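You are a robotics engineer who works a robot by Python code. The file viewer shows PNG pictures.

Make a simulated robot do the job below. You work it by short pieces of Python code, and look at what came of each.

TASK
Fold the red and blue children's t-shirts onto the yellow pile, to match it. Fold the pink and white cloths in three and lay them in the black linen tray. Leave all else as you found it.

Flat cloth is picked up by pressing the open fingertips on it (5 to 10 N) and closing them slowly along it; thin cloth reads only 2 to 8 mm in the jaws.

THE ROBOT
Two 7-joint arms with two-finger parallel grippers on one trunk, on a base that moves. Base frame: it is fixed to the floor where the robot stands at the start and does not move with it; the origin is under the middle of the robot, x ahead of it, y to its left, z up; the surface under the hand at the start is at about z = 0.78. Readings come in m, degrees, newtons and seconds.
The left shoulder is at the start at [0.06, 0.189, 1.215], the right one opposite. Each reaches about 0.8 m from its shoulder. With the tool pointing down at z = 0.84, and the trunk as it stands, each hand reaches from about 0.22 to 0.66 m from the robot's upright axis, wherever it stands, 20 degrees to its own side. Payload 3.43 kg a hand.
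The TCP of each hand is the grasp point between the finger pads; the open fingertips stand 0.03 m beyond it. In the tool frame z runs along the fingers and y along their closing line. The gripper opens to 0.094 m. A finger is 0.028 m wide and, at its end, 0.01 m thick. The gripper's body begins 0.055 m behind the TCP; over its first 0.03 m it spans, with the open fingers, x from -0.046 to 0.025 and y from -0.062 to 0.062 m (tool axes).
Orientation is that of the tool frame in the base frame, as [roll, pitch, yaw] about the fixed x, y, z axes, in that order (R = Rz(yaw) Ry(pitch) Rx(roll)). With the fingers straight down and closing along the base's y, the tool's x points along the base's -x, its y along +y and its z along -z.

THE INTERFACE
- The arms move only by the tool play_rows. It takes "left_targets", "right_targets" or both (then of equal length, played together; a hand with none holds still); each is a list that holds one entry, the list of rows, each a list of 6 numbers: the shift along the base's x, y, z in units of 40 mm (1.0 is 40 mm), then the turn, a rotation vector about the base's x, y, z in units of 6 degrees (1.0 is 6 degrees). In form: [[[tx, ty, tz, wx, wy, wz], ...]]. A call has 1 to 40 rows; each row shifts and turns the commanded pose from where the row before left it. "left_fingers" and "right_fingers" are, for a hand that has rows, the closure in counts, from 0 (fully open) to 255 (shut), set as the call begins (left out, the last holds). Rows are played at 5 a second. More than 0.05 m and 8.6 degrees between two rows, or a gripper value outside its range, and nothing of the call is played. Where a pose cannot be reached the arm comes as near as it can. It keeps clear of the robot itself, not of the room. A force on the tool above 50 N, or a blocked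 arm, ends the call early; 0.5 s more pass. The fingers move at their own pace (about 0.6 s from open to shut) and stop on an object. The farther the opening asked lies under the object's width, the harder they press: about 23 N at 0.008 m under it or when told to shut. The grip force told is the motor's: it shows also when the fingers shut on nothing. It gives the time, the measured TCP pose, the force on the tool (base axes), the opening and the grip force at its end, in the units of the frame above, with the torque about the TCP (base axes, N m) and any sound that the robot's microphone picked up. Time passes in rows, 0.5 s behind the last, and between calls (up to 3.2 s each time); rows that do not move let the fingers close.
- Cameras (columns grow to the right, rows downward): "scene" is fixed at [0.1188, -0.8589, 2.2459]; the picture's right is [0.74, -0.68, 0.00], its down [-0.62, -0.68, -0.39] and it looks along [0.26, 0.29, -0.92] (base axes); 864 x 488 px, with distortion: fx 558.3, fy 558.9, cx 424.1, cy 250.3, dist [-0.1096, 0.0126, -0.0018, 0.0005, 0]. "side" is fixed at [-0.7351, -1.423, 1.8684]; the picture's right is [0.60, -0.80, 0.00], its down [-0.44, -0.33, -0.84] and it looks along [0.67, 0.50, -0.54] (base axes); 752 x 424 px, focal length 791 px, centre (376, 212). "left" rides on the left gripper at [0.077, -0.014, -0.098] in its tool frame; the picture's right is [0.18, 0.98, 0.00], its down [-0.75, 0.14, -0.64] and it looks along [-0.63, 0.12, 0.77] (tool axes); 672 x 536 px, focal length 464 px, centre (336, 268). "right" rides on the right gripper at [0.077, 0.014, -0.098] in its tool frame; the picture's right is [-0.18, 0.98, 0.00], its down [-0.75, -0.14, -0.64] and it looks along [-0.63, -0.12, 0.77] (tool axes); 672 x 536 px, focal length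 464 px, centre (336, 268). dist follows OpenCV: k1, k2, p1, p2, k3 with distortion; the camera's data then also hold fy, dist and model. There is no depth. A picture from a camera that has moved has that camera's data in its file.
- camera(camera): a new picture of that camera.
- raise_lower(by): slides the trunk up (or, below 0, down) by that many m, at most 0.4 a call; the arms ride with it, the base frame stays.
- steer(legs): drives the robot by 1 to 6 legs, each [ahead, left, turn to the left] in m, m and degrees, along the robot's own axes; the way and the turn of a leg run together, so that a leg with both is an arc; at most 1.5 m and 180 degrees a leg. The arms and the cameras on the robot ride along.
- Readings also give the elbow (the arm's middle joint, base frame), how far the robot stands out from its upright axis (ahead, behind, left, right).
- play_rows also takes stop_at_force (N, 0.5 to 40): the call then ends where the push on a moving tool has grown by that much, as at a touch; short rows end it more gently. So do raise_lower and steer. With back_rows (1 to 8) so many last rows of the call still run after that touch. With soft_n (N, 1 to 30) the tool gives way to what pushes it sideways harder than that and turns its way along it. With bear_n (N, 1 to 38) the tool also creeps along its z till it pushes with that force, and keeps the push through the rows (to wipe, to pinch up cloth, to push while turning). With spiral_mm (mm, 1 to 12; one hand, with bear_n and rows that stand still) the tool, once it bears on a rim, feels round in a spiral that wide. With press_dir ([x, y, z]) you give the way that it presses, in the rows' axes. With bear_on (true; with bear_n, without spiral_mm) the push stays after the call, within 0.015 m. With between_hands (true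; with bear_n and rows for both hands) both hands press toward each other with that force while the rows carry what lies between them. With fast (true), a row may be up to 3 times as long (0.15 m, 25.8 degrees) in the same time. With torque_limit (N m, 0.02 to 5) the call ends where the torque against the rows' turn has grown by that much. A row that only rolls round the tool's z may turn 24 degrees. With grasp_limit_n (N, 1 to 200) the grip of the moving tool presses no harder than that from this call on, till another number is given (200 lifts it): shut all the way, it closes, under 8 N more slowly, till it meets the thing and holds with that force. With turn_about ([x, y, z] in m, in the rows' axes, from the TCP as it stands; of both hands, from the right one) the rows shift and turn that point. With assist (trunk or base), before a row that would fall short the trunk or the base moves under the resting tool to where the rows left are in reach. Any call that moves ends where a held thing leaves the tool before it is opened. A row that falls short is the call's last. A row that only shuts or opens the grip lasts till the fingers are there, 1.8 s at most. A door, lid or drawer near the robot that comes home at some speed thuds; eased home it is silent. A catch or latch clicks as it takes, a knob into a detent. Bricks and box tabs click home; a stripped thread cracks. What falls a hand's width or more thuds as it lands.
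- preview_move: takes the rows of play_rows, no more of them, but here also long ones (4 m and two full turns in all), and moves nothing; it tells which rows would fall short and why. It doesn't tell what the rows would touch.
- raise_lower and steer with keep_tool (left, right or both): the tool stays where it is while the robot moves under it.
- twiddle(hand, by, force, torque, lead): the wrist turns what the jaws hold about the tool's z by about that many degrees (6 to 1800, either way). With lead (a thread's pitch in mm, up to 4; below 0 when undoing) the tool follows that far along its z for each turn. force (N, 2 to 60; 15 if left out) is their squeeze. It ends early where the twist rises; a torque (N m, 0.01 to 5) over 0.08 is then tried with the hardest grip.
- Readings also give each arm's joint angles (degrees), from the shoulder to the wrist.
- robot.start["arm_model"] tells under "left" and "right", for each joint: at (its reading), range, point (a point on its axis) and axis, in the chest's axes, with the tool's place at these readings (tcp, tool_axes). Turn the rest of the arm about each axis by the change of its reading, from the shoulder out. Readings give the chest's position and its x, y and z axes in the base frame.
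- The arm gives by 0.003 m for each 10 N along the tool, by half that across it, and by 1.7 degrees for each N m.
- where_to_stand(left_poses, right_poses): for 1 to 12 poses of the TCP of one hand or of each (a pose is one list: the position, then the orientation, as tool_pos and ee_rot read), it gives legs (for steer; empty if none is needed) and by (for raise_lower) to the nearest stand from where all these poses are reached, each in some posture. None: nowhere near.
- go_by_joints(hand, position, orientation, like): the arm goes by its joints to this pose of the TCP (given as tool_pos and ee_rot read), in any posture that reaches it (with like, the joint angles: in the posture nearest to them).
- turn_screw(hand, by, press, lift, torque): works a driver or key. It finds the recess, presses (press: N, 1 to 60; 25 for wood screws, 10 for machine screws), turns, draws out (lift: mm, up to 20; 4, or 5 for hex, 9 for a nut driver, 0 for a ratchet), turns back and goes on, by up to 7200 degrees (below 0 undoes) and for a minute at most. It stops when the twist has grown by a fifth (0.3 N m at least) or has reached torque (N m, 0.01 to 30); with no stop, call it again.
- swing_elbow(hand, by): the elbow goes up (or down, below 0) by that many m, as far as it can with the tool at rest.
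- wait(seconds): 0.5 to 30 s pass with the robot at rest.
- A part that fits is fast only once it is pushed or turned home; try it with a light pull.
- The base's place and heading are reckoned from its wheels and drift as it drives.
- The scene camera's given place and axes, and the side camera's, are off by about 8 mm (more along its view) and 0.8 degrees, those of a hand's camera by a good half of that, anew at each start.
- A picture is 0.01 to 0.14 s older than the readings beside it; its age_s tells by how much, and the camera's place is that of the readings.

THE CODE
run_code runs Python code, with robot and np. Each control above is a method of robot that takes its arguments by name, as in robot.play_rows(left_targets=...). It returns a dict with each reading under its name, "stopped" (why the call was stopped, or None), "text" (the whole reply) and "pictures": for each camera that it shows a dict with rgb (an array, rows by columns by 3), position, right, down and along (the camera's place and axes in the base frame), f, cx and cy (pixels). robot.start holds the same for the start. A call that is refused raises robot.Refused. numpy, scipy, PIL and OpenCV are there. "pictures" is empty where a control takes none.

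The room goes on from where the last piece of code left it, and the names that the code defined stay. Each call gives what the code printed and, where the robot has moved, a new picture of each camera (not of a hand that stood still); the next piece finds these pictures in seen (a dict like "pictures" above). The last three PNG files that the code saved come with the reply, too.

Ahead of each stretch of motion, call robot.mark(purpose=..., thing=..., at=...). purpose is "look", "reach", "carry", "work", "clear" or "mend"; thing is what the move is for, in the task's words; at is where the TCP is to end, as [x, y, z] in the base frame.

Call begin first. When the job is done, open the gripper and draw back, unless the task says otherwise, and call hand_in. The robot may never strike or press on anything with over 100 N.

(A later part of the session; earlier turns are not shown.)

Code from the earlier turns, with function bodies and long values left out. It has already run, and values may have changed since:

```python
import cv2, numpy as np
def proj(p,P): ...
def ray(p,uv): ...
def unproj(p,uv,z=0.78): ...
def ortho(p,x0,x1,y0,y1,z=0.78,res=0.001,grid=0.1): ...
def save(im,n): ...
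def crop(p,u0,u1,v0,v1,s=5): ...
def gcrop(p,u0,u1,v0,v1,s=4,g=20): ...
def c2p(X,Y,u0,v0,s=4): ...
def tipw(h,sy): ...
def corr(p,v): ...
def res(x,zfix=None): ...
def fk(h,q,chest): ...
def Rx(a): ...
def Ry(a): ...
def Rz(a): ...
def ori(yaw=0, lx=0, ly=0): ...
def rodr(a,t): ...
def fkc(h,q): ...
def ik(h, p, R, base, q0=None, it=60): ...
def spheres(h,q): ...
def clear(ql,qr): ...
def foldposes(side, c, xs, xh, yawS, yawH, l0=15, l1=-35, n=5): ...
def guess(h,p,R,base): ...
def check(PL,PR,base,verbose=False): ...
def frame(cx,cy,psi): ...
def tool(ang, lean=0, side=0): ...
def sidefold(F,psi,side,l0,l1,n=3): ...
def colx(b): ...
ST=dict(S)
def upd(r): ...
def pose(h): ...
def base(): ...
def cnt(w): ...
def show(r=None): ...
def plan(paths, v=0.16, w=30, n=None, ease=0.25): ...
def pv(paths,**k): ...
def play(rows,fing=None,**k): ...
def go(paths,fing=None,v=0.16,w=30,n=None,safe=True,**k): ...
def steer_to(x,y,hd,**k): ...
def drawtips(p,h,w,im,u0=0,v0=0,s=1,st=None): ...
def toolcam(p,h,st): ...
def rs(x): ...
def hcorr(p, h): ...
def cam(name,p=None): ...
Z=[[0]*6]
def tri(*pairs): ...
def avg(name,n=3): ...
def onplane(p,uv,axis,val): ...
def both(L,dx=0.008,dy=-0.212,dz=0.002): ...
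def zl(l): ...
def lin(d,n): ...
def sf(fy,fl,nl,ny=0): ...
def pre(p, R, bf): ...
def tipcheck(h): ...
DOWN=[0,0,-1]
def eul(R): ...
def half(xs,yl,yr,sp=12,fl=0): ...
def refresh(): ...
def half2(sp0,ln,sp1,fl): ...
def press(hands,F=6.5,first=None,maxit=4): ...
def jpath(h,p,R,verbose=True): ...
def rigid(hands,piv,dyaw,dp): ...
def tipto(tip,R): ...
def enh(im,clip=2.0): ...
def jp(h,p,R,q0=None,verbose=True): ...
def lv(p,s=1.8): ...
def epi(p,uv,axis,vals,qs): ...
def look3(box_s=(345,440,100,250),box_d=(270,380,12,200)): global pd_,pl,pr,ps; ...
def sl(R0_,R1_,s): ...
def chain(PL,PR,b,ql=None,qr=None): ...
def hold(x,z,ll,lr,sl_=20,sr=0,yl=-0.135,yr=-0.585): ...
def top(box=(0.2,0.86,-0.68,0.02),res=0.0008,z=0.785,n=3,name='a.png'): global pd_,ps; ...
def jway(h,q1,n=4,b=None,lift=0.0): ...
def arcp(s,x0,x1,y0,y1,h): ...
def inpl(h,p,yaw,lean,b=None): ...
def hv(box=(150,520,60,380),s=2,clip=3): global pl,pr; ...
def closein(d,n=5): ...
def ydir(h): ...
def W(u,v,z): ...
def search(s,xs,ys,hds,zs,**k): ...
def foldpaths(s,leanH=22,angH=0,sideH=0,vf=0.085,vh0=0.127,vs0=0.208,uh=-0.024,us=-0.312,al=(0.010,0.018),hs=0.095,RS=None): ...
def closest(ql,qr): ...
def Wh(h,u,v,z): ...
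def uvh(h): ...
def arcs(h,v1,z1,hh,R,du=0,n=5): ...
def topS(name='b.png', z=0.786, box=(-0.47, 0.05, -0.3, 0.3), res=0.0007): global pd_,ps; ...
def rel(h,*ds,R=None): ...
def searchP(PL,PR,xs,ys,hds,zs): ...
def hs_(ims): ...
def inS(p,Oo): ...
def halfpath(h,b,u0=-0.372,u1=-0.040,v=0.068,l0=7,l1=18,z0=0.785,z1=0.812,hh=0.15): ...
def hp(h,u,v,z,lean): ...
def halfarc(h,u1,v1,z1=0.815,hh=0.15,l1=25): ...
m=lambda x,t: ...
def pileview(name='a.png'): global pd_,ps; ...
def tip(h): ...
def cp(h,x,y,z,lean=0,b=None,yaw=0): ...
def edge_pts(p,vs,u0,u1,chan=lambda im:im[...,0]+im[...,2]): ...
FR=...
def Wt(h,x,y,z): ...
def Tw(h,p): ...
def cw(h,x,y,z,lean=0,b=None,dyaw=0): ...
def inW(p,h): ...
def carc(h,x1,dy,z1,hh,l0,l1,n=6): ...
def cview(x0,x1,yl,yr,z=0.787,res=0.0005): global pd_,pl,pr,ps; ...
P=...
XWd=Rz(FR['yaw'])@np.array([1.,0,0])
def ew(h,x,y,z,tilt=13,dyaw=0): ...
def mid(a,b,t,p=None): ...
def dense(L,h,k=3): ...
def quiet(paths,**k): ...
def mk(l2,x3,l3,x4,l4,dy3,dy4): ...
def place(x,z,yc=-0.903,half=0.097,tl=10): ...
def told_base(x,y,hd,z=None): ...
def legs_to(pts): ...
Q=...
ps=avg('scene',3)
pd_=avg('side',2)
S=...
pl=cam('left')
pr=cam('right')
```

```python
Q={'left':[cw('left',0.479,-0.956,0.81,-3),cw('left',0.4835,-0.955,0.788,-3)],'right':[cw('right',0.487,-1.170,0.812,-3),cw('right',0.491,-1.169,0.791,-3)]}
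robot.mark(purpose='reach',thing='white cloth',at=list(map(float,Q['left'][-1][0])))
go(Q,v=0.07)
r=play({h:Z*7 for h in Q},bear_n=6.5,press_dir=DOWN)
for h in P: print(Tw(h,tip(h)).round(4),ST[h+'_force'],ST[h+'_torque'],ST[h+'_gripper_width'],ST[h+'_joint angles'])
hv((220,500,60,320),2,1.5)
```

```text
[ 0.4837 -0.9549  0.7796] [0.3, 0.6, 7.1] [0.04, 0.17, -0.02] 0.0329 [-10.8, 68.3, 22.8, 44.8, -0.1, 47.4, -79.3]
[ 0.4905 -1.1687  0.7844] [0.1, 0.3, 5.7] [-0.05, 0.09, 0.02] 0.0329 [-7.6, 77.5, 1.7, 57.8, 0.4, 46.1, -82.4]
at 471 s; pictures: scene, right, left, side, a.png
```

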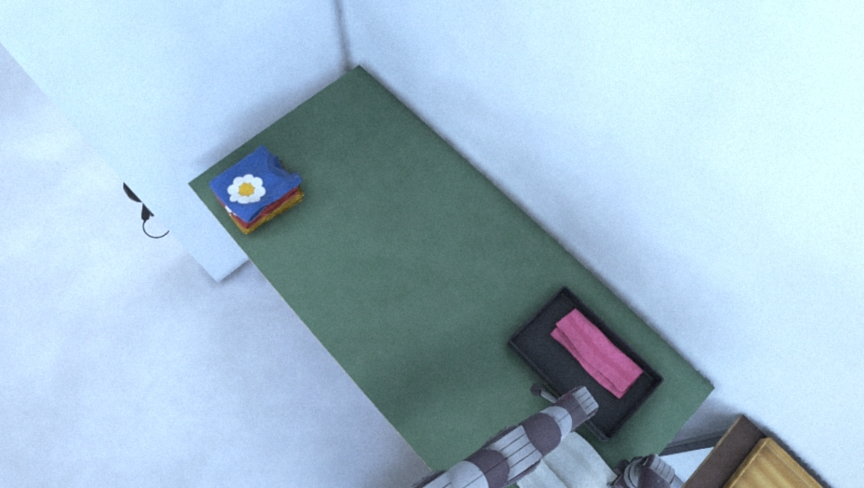

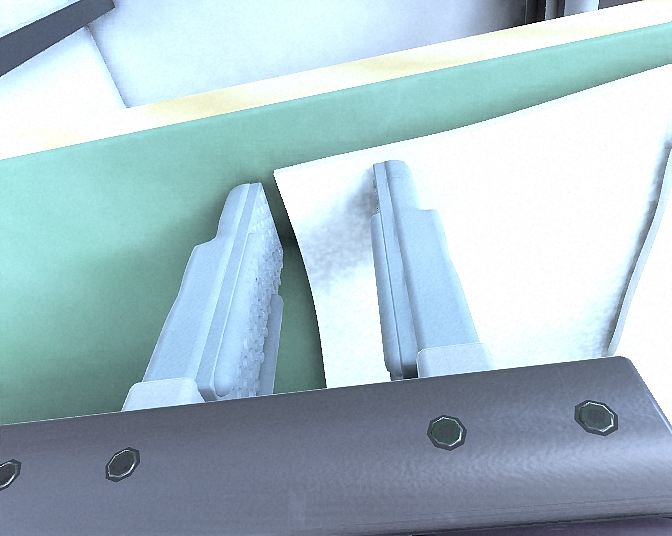

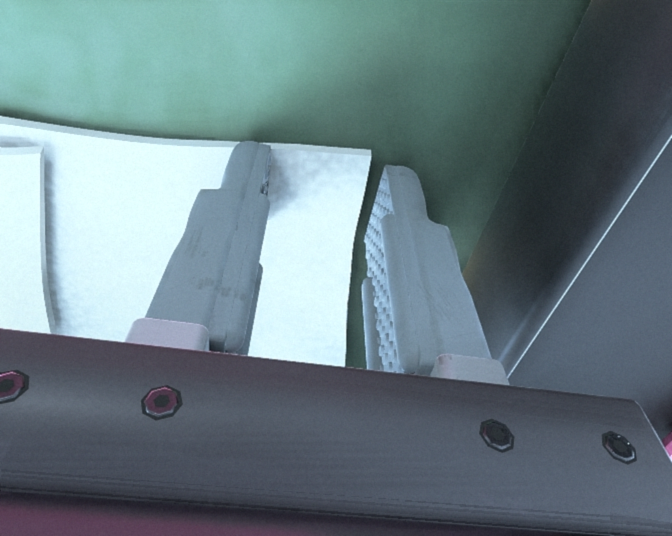

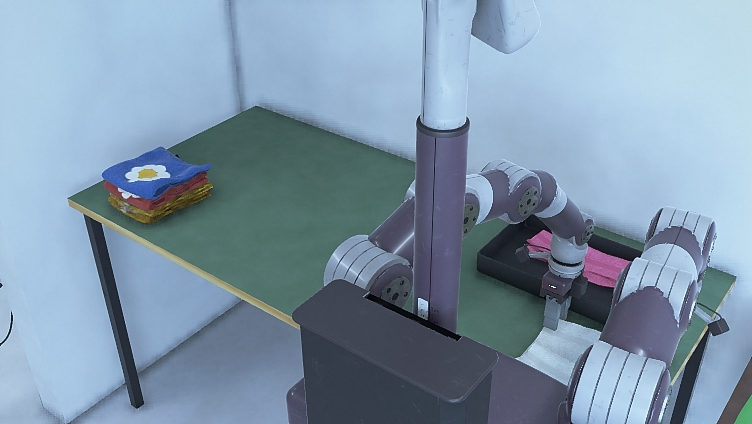

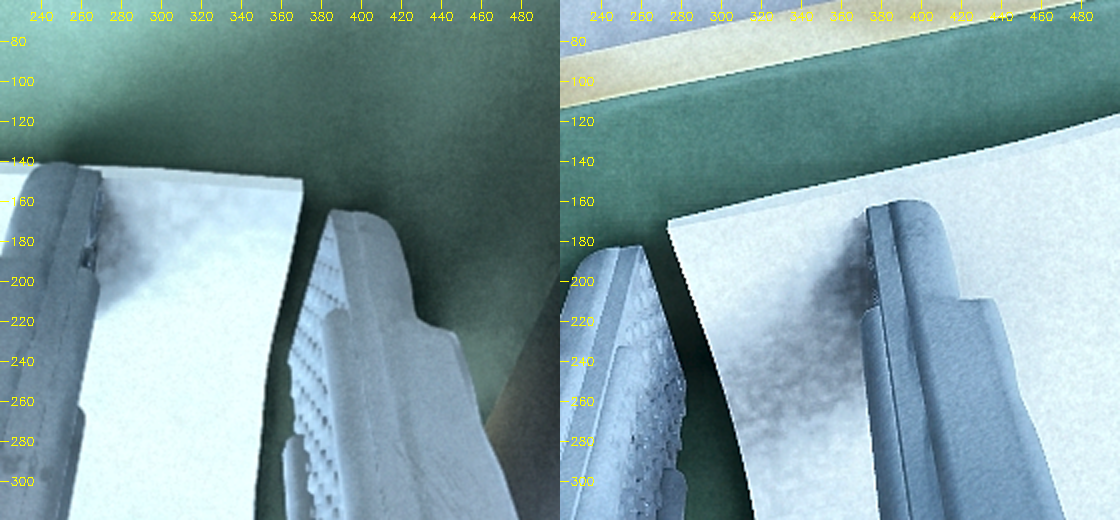

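```python
robot.mark(purpose='work',thing='white cloth',at=list(map(float,cw('left',0.345,-0.957,0.812,32)[0])))
closein({'left':-XWd*0.0145,'right':-XWd*0.0145},6)
for h in P: print(Tw(h,tip(h)).round(4),ST[h+'_force'],ST[h+'_gripper_width'])
hv((220,500,60,320),2,1.5)
save(hs_([enh(ortho(inW(pl,'left'),0.34,0.55,-1.1,-0.9,0.786,0.0004,0.02),1.5),enh(ortho(inW(pr,'right'),0.34,0.55,-1.23,-1.03,0.786,0.0004,0.02),1.5)]),'b.png')
```

```text
[ 0.4698 -0.9553  0.7803] [0.1, -1.2, 6.5] 0.0058
[ 0.4775 -1.1688  0.7851] [1.7, 0.5, 6.6] 0.0037
at 472 s; pictures: scene, right, left, side, a.png, b.png
```

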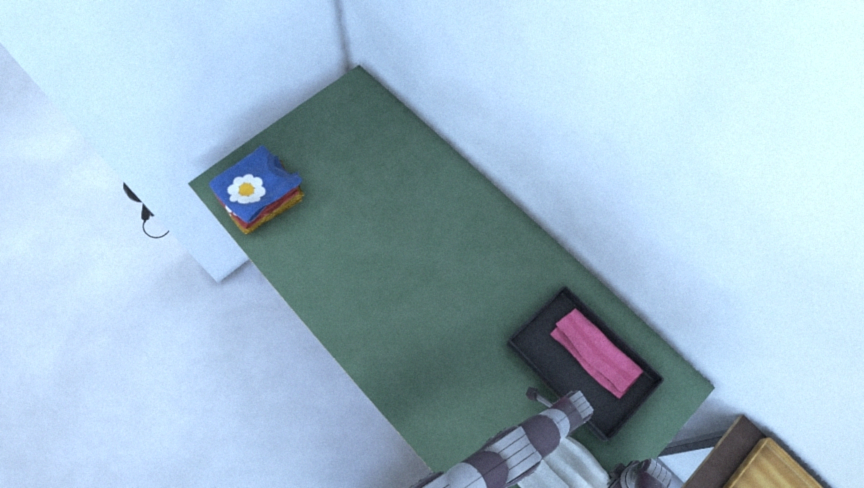

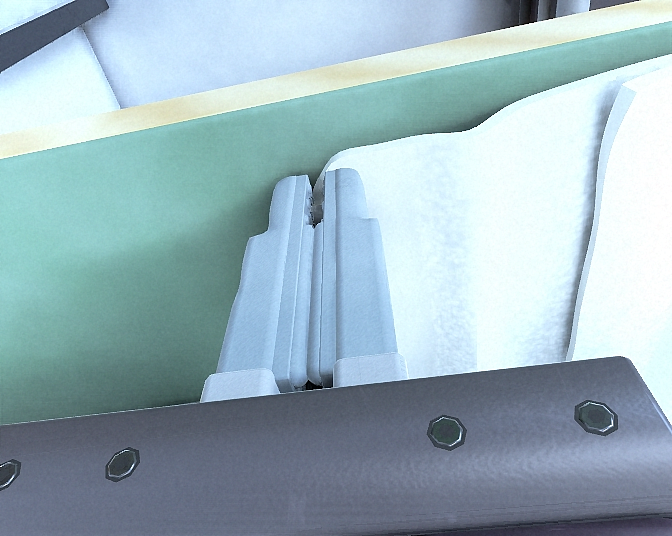

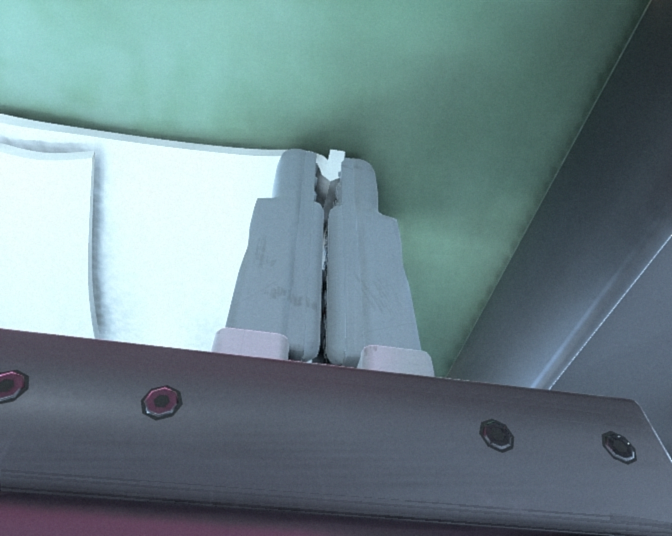

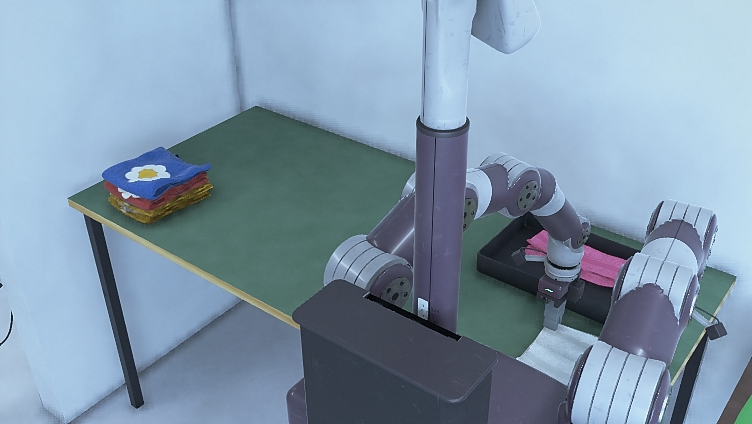

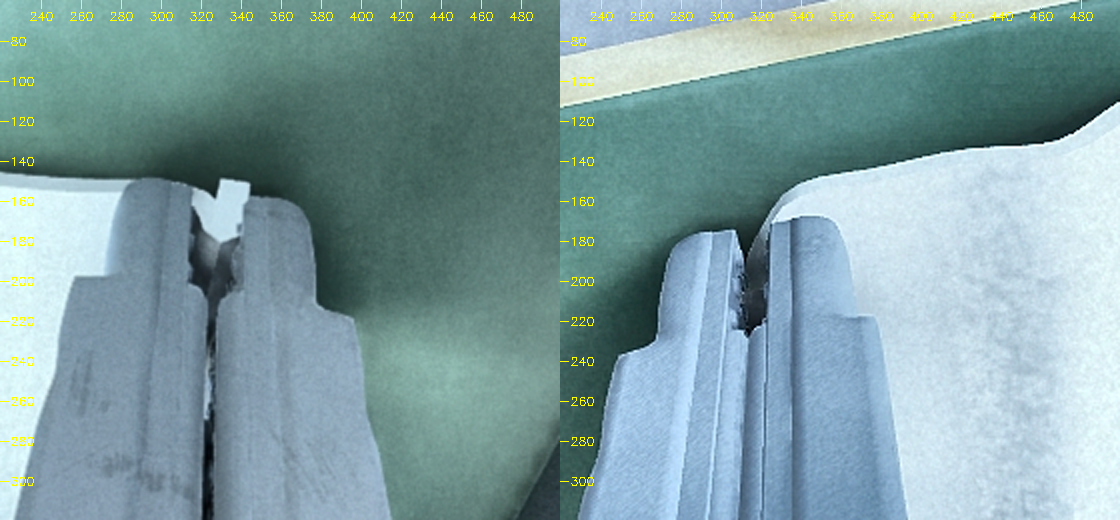

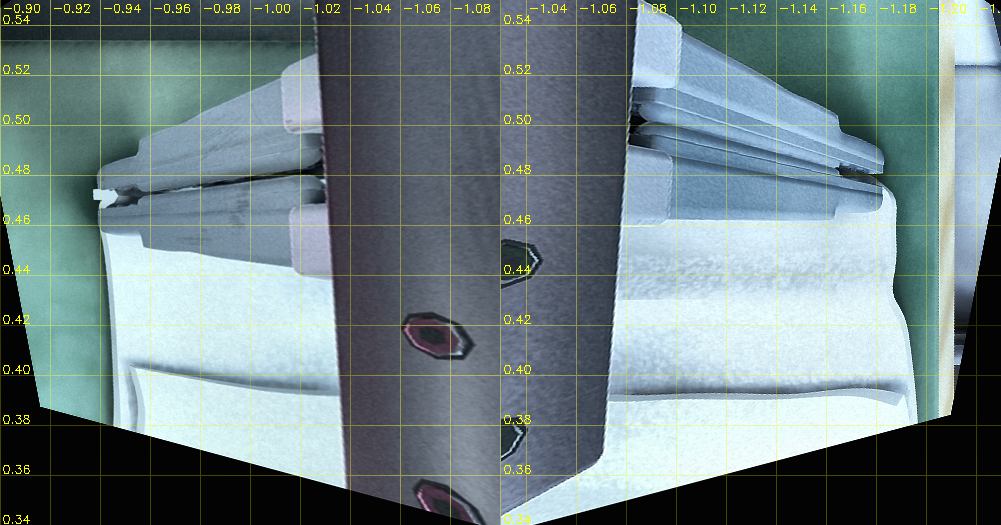

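```python
PL=carc('left',0.349,-0.003,0.814,0.056,-3,32);PR=carc('right',0.337,-0.005,0.814,0.068,-3,32)
_=chain(PL,PR,base());print(quiet({'left':PL,'right':PR},v=0.07,w=20))
go({'left':PL,'right':PR},{'left':255,'right':255},v=0.07,w=20,grasp_limit_n=200)
for h in P: print(Tw(h,tip(h)).round(4),ST[h+'_force'],ST[h+'_gripper_width'],ST[h+'_joint angles'])
hv((120,560,40,360),2,1.5)
save(hs_([enh(ortho(inW(pl,'left'),0.26,0.46,-1.1,-0.9,0.792,0.0004,0.02),1.5),enh(ortho(inW(pr,'right'),0.26,0.46,-1.23,-1.03,0.792,0.0004,0.02),1.5)]),'b.png')
```

```text
[ 0.418 -0.988  0.844] [-12.  51.  34.  59.  -0.  34. -79.] 0.0001 | [ 0.42  -1.203  0.854] [ -8.  62.   8.  76.   0.  31. -82.] 0.0001 [0.116 0.269]
[ 0.393 -0.987  0.87 ] [-12.  38.  41.  70.  -0.  22. -78.] 0.0001 | [ 0.392 -1.203  0.883] [ -8.  49.  13.  90.   0.  19. -82.] 0.0001 [0.121 0.247]
[ 0.36  -0.985  0.882] [-13.  27.  48.  81.  -0.   9. -77.] 0.0001 | [ 0.353 -1.202  0.897] [ -9.  40.  19. 103.   1.   4. -82.] 0.0001 [0.126 0.218]
[ 0.327 -0.983  0.879] [-14.  20.  55.  89.   1.  -4. -77.] 0.0 | [ 0.315 -1.202  0.891] [ -9.  35.  25. 113.  -0. -12. -80.] 0.0001 [0.131 0.178]
[ 0.302 -0.982  0.863] [-15.  18.  62.  93.   0. -19. -75.] 0.0 | [ 0.287 -1.202  0.87 ] [-10.  35.  32. 117.  -0. -30. -80.] 0.0001 [0.136 0.138]
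[ 0.292 -0.98   0.839] [-15.  20.  68.  92.   0. -32. -75.] 0.0 | [ 0.275 -1.202  0.839] [-10.  41.  38. 115.  -0. -45. -80.] 0.0 [0.14  0.108]
(19, 'every row is in reach')
[ 0.3481 -0.9583  0.8106] [0.2, -0.8, 0.5] 0.0057 [-15.4, 19.2, 70.0, 90.3, 0.9, -31.4, -75.2]
[ 0.3355 -1.1742  0.8107] [-0.7, 1.0, -0.1] 0.0036 [-10.6, 40.3, 38.1, 115.0, 0.8, -45.3, -80.0]
at 478 s; pictures: scene, right, left, side, a.png, b.png
```

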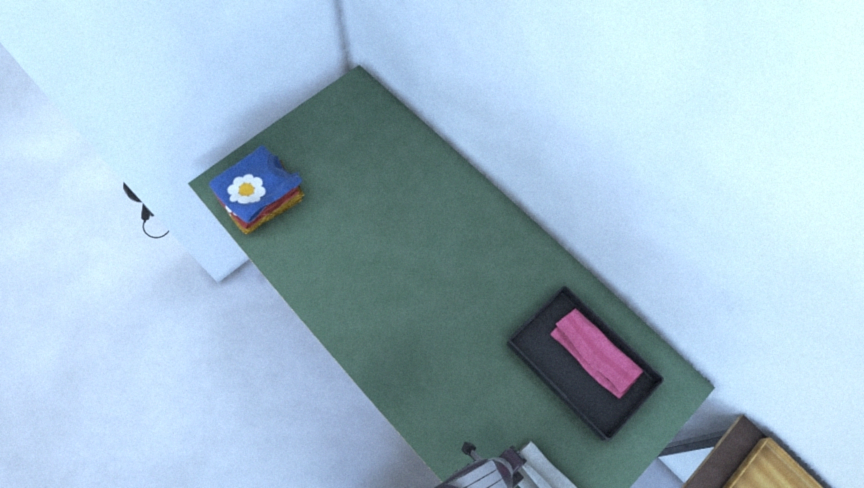

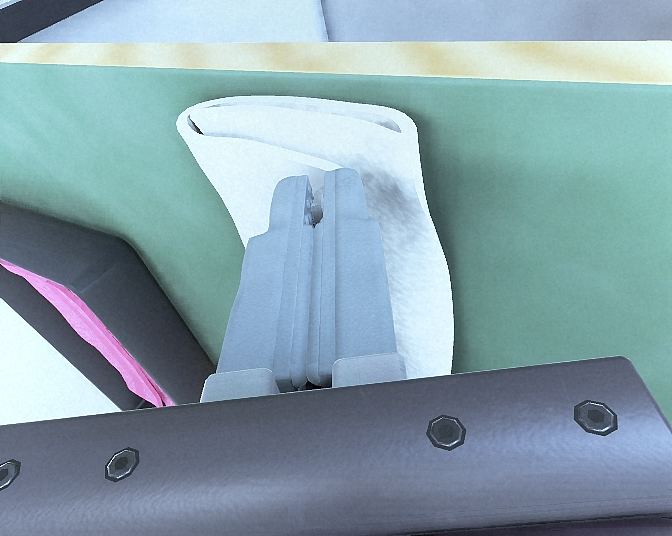

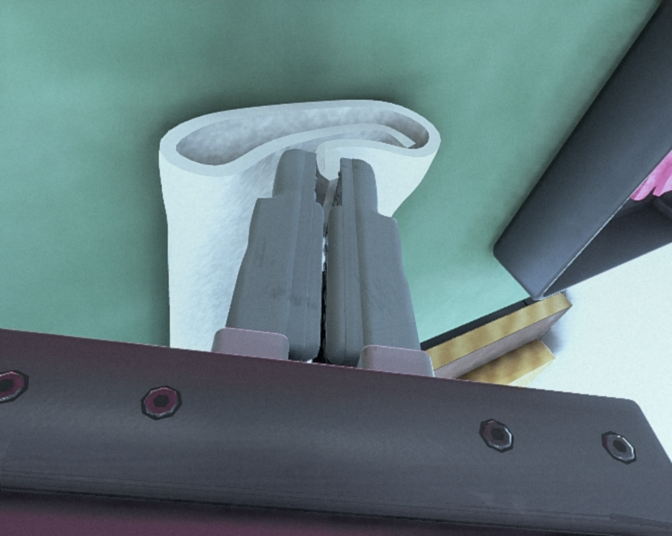

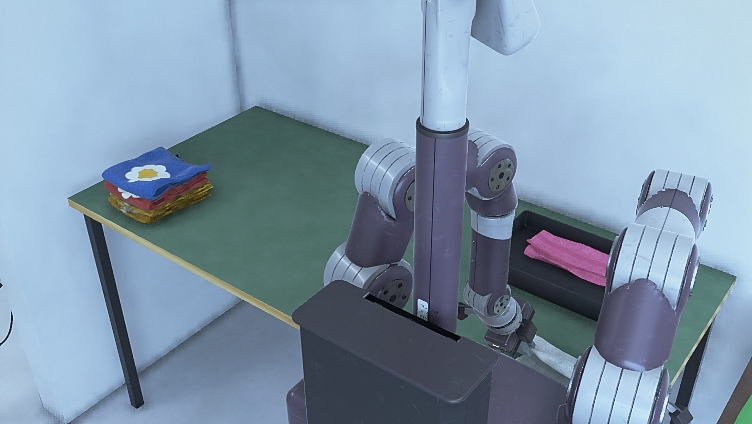

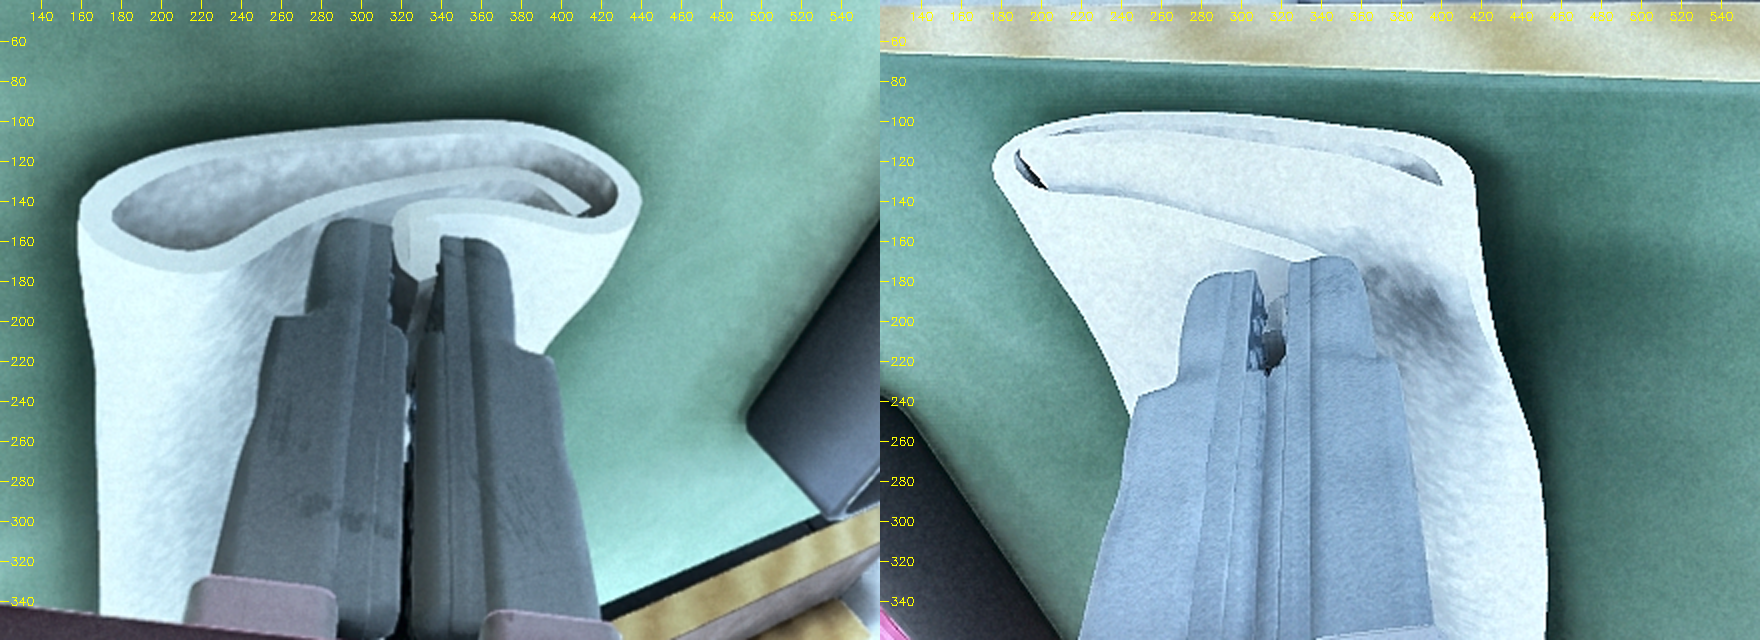

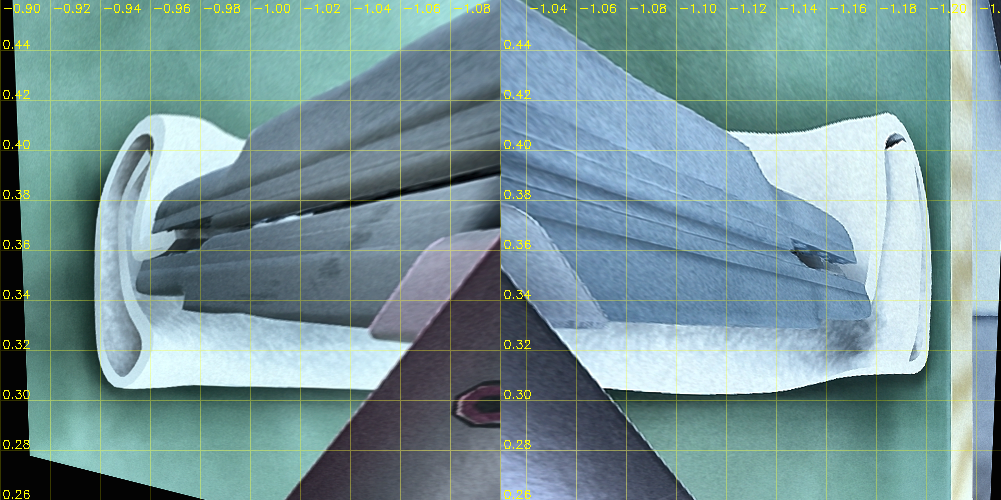

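```python
A={'left':[cw('left',0.328,-0.958,0.818,22),cw('left',0.304,-0.958,0.820,12),cw('left',0.30,-0.956,0.84,5)],
   'right':[cw('right',0.316,-1.173,0.817,22),cw('right',0.288,-1.173,0.818,12),cw('right',0.285,-1.174,0.84,5)]}
print(quiet(A,v=0.07,w=25))
robot.mark(purpose='clear',thing='white cloth',at=list(map(float,A['left'][2][0])))
go(A,{'left':cnt(0.03),'right':cnt(0.03)},v=0.07,w=25)
for h in P: print(Tw(h,tip(h)).round(4),ST[h+'_force'],ST[h+'_gripper_width'],ST[h+'_joint angles'])
pl=cam('left');pr=cam('right')
save(hs_([enh(ortho(inW(pl,'left'),0.26,0.46,-1.1,-0.9,0.795,0.0004,0.02),1.5),enh(ortho(inW(pr,'right'),0.26,0.46,-1.23,-1.03,0.795,0.0004,0.02),1.5)]),'b.png')
```

```text
(8, 'every row is in reach')
[ 0.2997 -0.9559  0.8403] [0.3, -0.6, 0.2] 0.0297 [-16.8, 17.4, 55.8, 93.5, 1.5, 8.3, -75.1]
[ 0.2856 -1.1741  0.8402] [0.1, 0.4, 0.2] 0.0295 [-12.1, 34.5, 26.4, 117.1, 3.8, -3.2, -81.5]
at 480 s; pictures: scene, right, left, side, b.png
```

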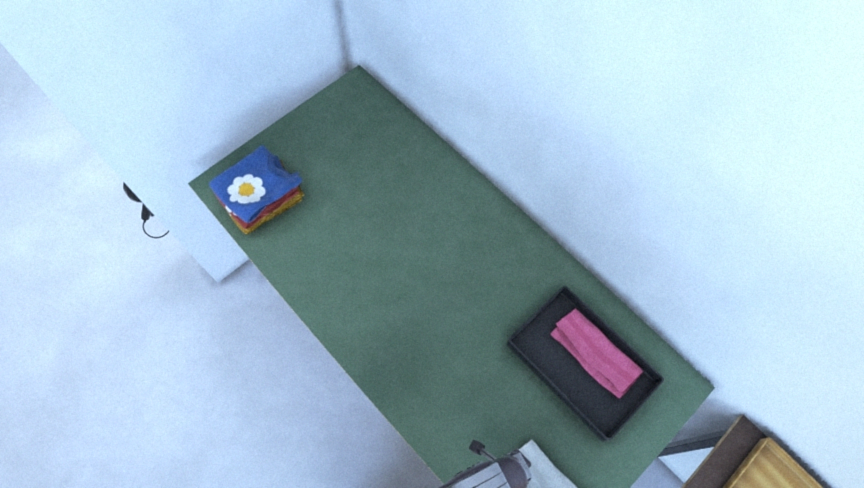

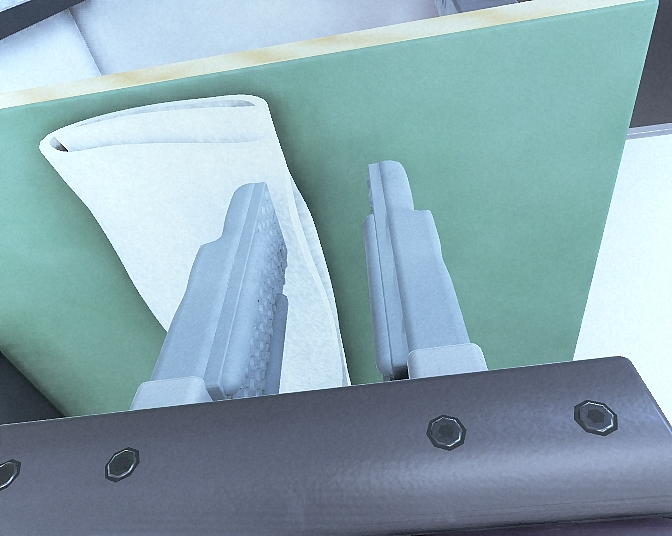

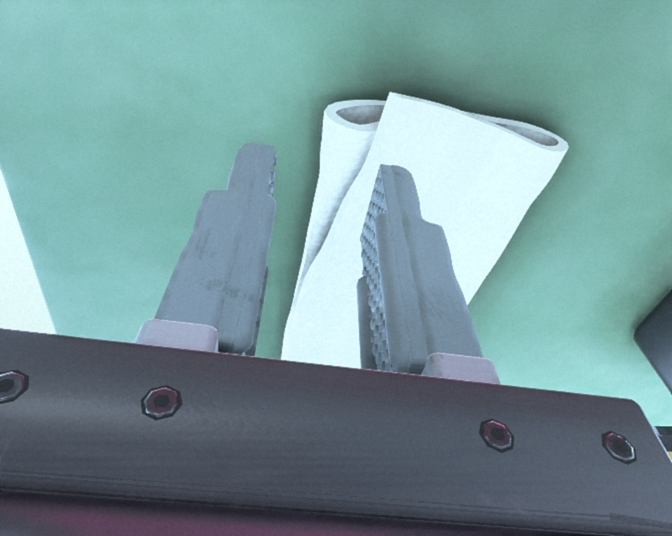

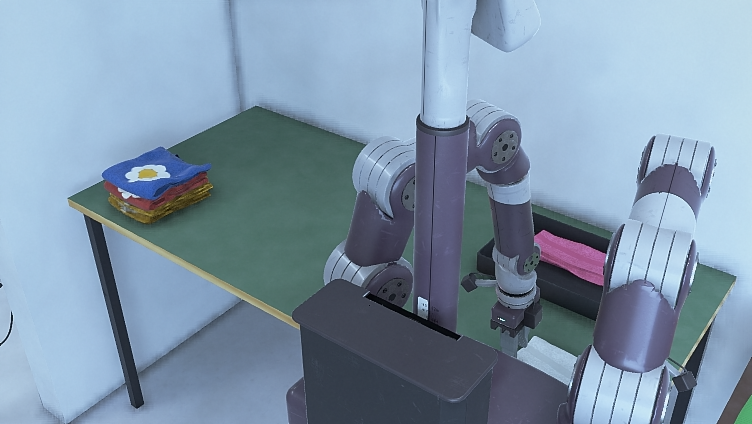

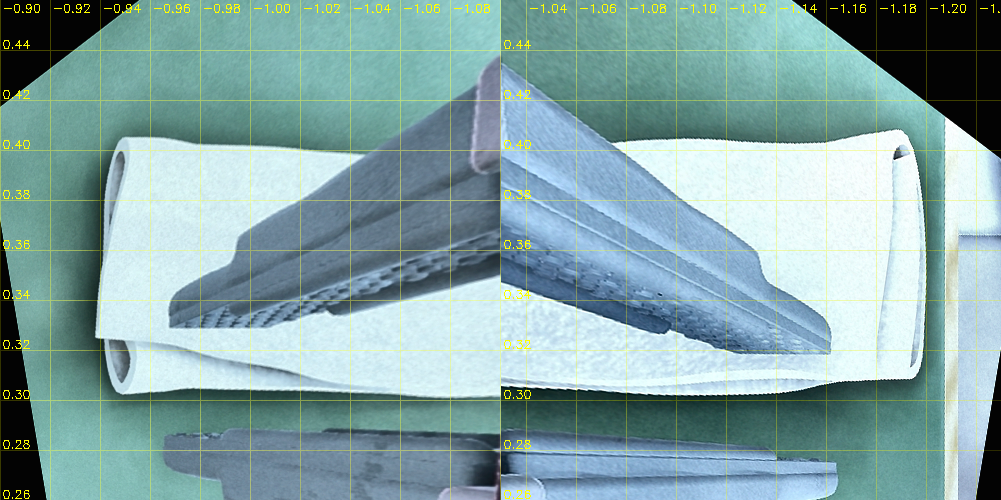

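```python
E={'left':ew('left',0.355,-0.958,0.835,10,0),'right':ew('right',0.356,-1.176,0.835,10,0)}
B={'left':[cw('left',0.322,-0.956,0.853,0)],'right':[cw('right',0.32,-1.174,0.853,-3)]}
for h in B: B[h]+=[mid(B[h][0],E[h],0.5),E[h]]
_=chain(dense(B['left'],'left',2),dense(B['right'],'right',2),base())
print(quiet(B,v=0.1,w=40))
```

```text
[ 0.268 -0.981  0.877] [-17.  20.  53.  90.   0.  15. -74.] 0.0 | [ 0.256 -1.199  0.877] [-11.  38.  21. 113.   0.   7. -79.] 0.0001 [0.12  0.163]
[ 0.28  -0.982  0.883] [-16.  22.  50.  87.  -0.  21. -74.] 0.0 | [ 0.275 -1.2    0.883] [-10.  41.  18. 107.   0.  18. -80.] 0.0 [0.117 0.179]
[ 0.288 -0.981  0.878] [-14.  25.  49.  85.   7.  23. -60.] 0.0001 | [ 0.284 -1.202  0.878] [ -8.  43.  17. 105.   9.  19. -68.] 0.0001 [0.103 0.196]
[ 0.296 -0.981  0.874] [-12.  27.  48.  83.  13.  23. -45.] 0.0 | [ 0.292 -1.204  0.874] [ -6.  44.  17. 103.  17.  20. -55.] 0.0 [0.096 0.186]
[ 0.305 -0.981  0.869] [-10.  29.  47.  83.  20.  23. -31.] 0.0 | [ 0.301 -1.207  0.869] [ -4.  46.  16. 102.  26.  19. -43.] 0.0 [0.098 0.175]
[ 0.313 -0.98   0.865] [ -9.  31.  46.  82.  28.  22. -17.] 0.0 | [ 0.309 -1.209  0.865] [ -3.  47.  16. 102.  35.  18. -30.] 0.0 [0.109 0.174]
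(16, 'every row is in reach')
at 480 s; pictures: scene, side
```

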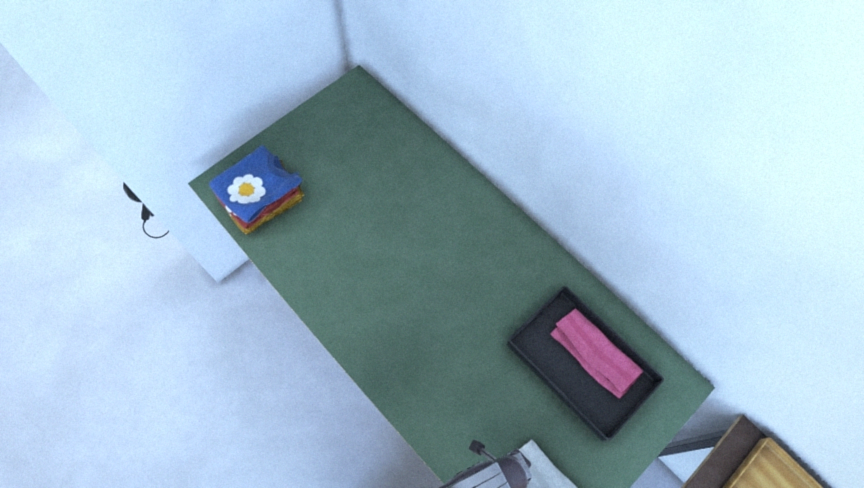

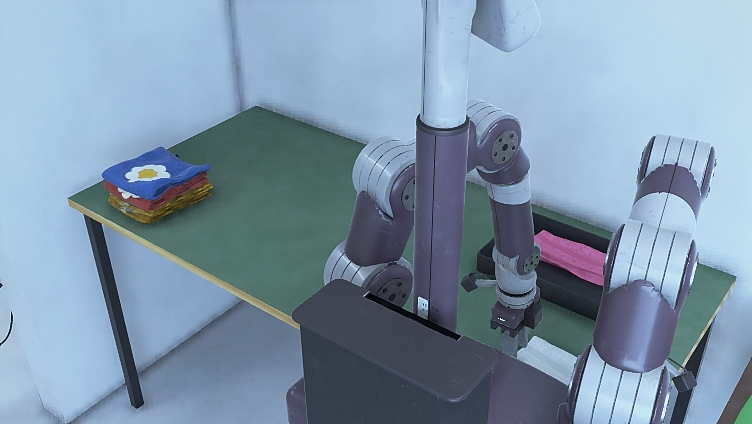

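```python
robot.mark(purpose='reach',thing='white cloth',at=list(map(float,ew('left',0.355,-0.958,0.786,10,0)[0])))
go(B,{'left':cnt(0.045),'right':cnt(0.045)},v=0.1,w=40)
for h in P: print(Tw(h,tip(h)).round(4),ST[h+'_force'],ST[h+'_gripper_width'],ST[h+'_joint angles'])
pl=cam('left');pr=cam('right')
save(hs_([enh(ortho(inW(pl,'left'),0.28,0.44,-1.04,-0.9,0.785,0.00025,0.01),1.5),enh(ortho(inW(pr,'right'),0.28,0.44,-1.24,-1.10,0.783,0.00025,0.01),1.5)]),'b.png')
```

```text
[ 0.3551 -0.958   0.8341] [-0.1, 0.2, -0.2] 0.0447 [-8.9, 30.8, 45.1, 83.5, 27.4, 21.3, -16.8]
[ 0.3567 -1.176   0.8356] [-0.4, 0.5, 0.2] 0.0445 [-3.3, 44.7, 18.6, 101.4, 35.4, 17.3, -30.4]
at 483 s; pictures: scene, right, left, side, b.png
```

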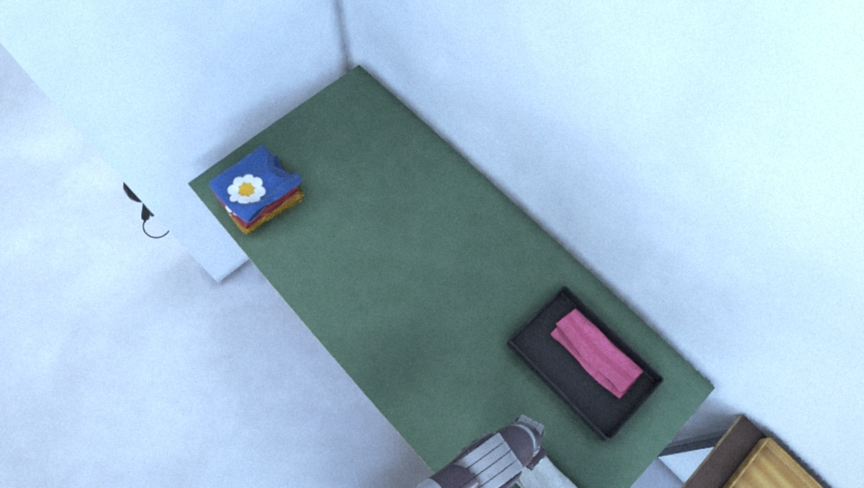

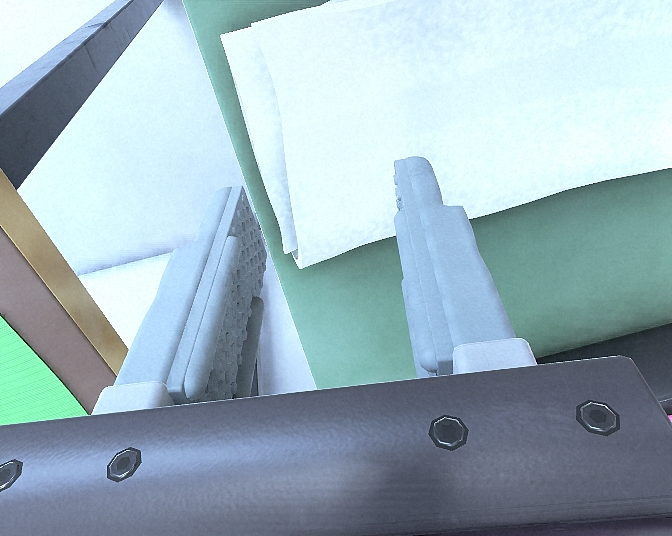

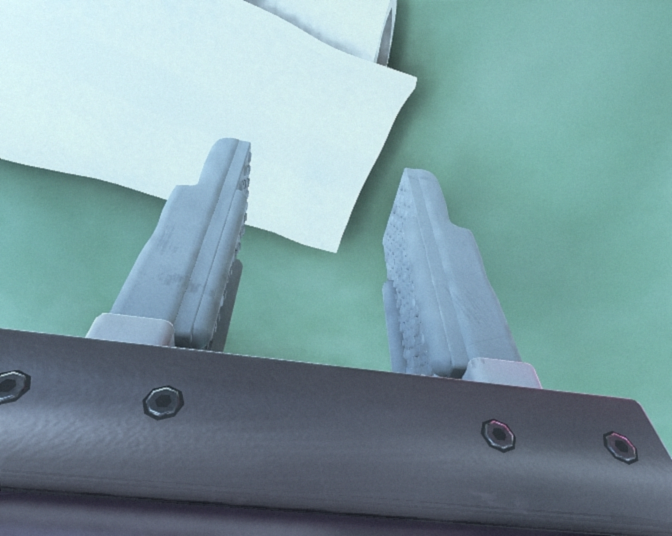

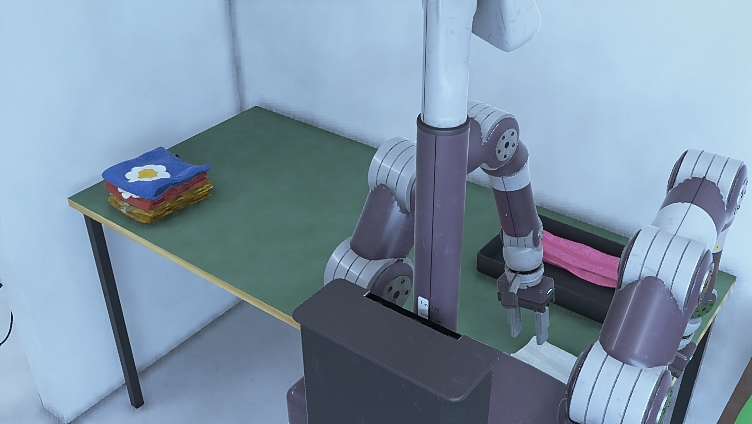

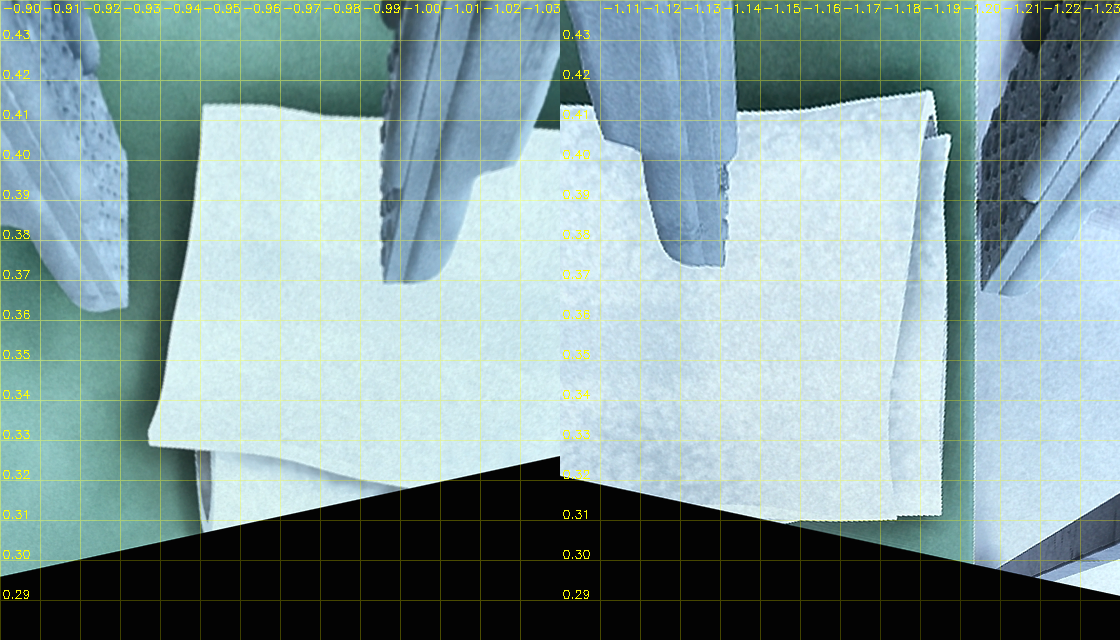

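```python
E={'left':ew('left',0.354,-0.960,0.791,10,0),'right':ew('right',0.356,-1.1775,0.794,10,0)}
go({h:[E[h]] for h in E},v=0.06)
r=play({h:Z*7 for h in E},bear_n=6.5,press_dir=DOWN)
for h in P: print(Tw(h,tip(h)).round(4),ST[h+'_force'],ST[h+'_torque'],ST[h+'_gripper_width'])
hv((160,520,40,360),2,1.5)
```

```text
[ 0.3544 -0.9601  0.7839] [0.5, -0.2, 8.2] [0.12, 0.03, 0.01] 0.0449
[ 0.3554 -1.178   0.787 ] [0.2, 0.0, 4.3] [0.08, -0.05, 0.0] 0.0447
at 486 s; pictures: scene, right, left, side, a.png
```

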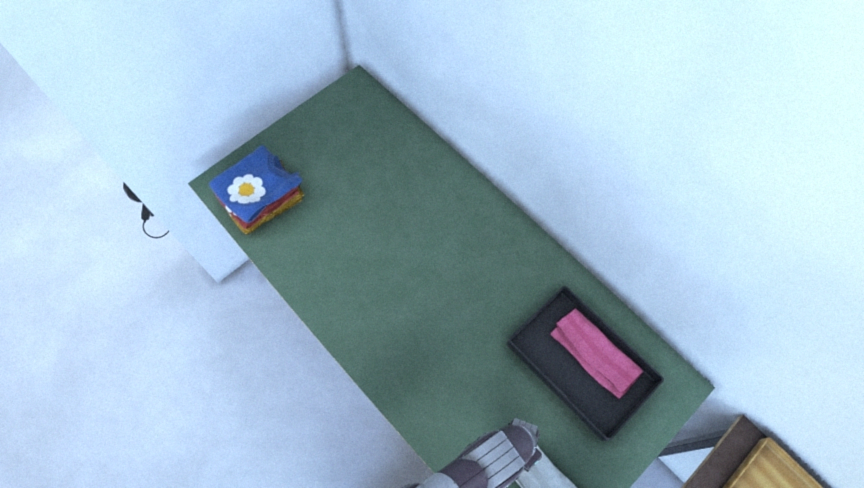

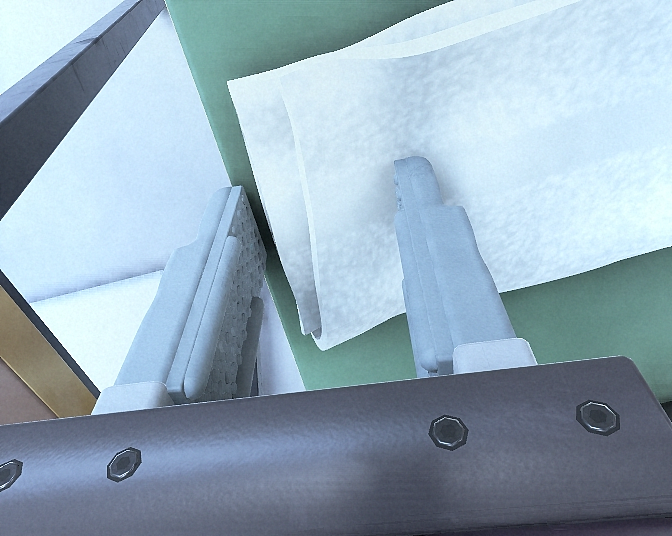

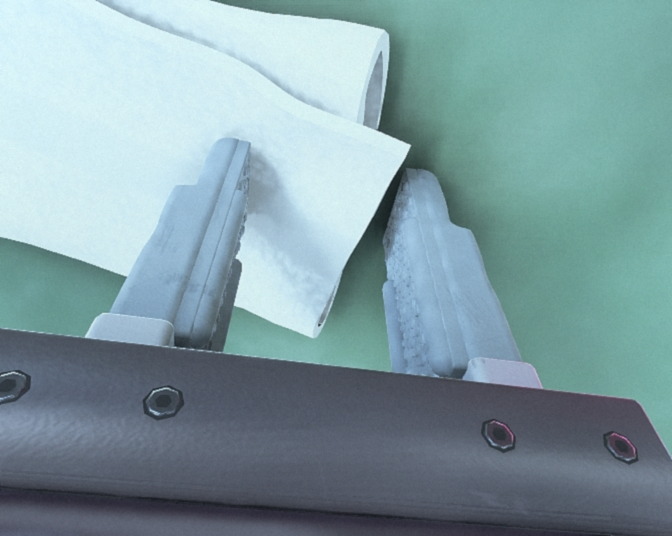

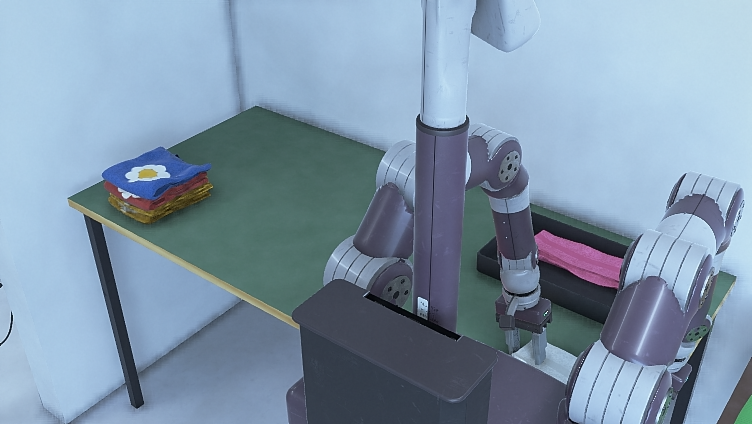

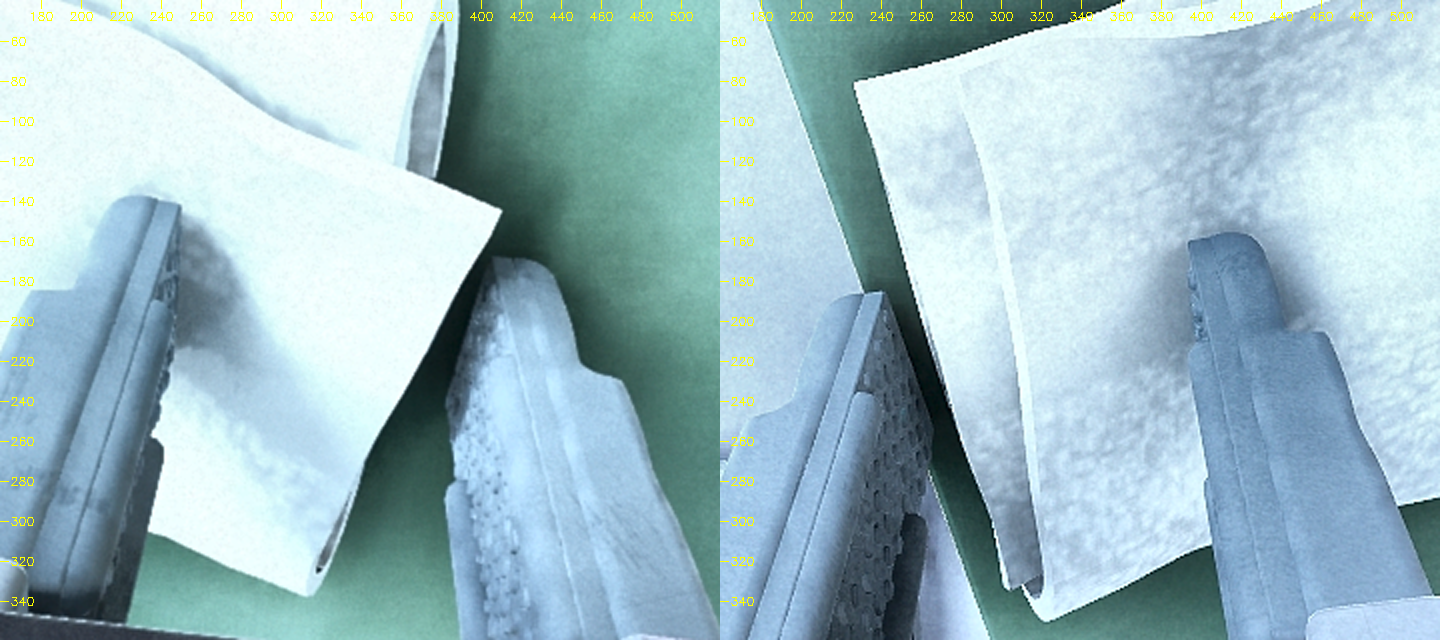

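```python
YWd=Rz(FR['yaw'])@np.array([0,1.,0])
closein({'left':-YWd*0.014+[0,0,0.0005],'right':YWd*0.014+[0,0,-0.0008]},7)
for h in P: print(Tw(h,tip(h)).round(4),ST[h+'_force'],ST[h+'_gripper_width'],ST[h+'_grip_force'])
hv((160,520,20,360),2,1.5)
```

```text
[ 0.3547 -0.9733  0.7851] [0.9, 1.6, 10.1] 0.0085 19.5
[ 0.3558 -1.1636  0.7883] [-1.4, 0.4, 12.7] 0.0092 23.0
at 488 s; pictures: scene, right, left, side, a.png
```

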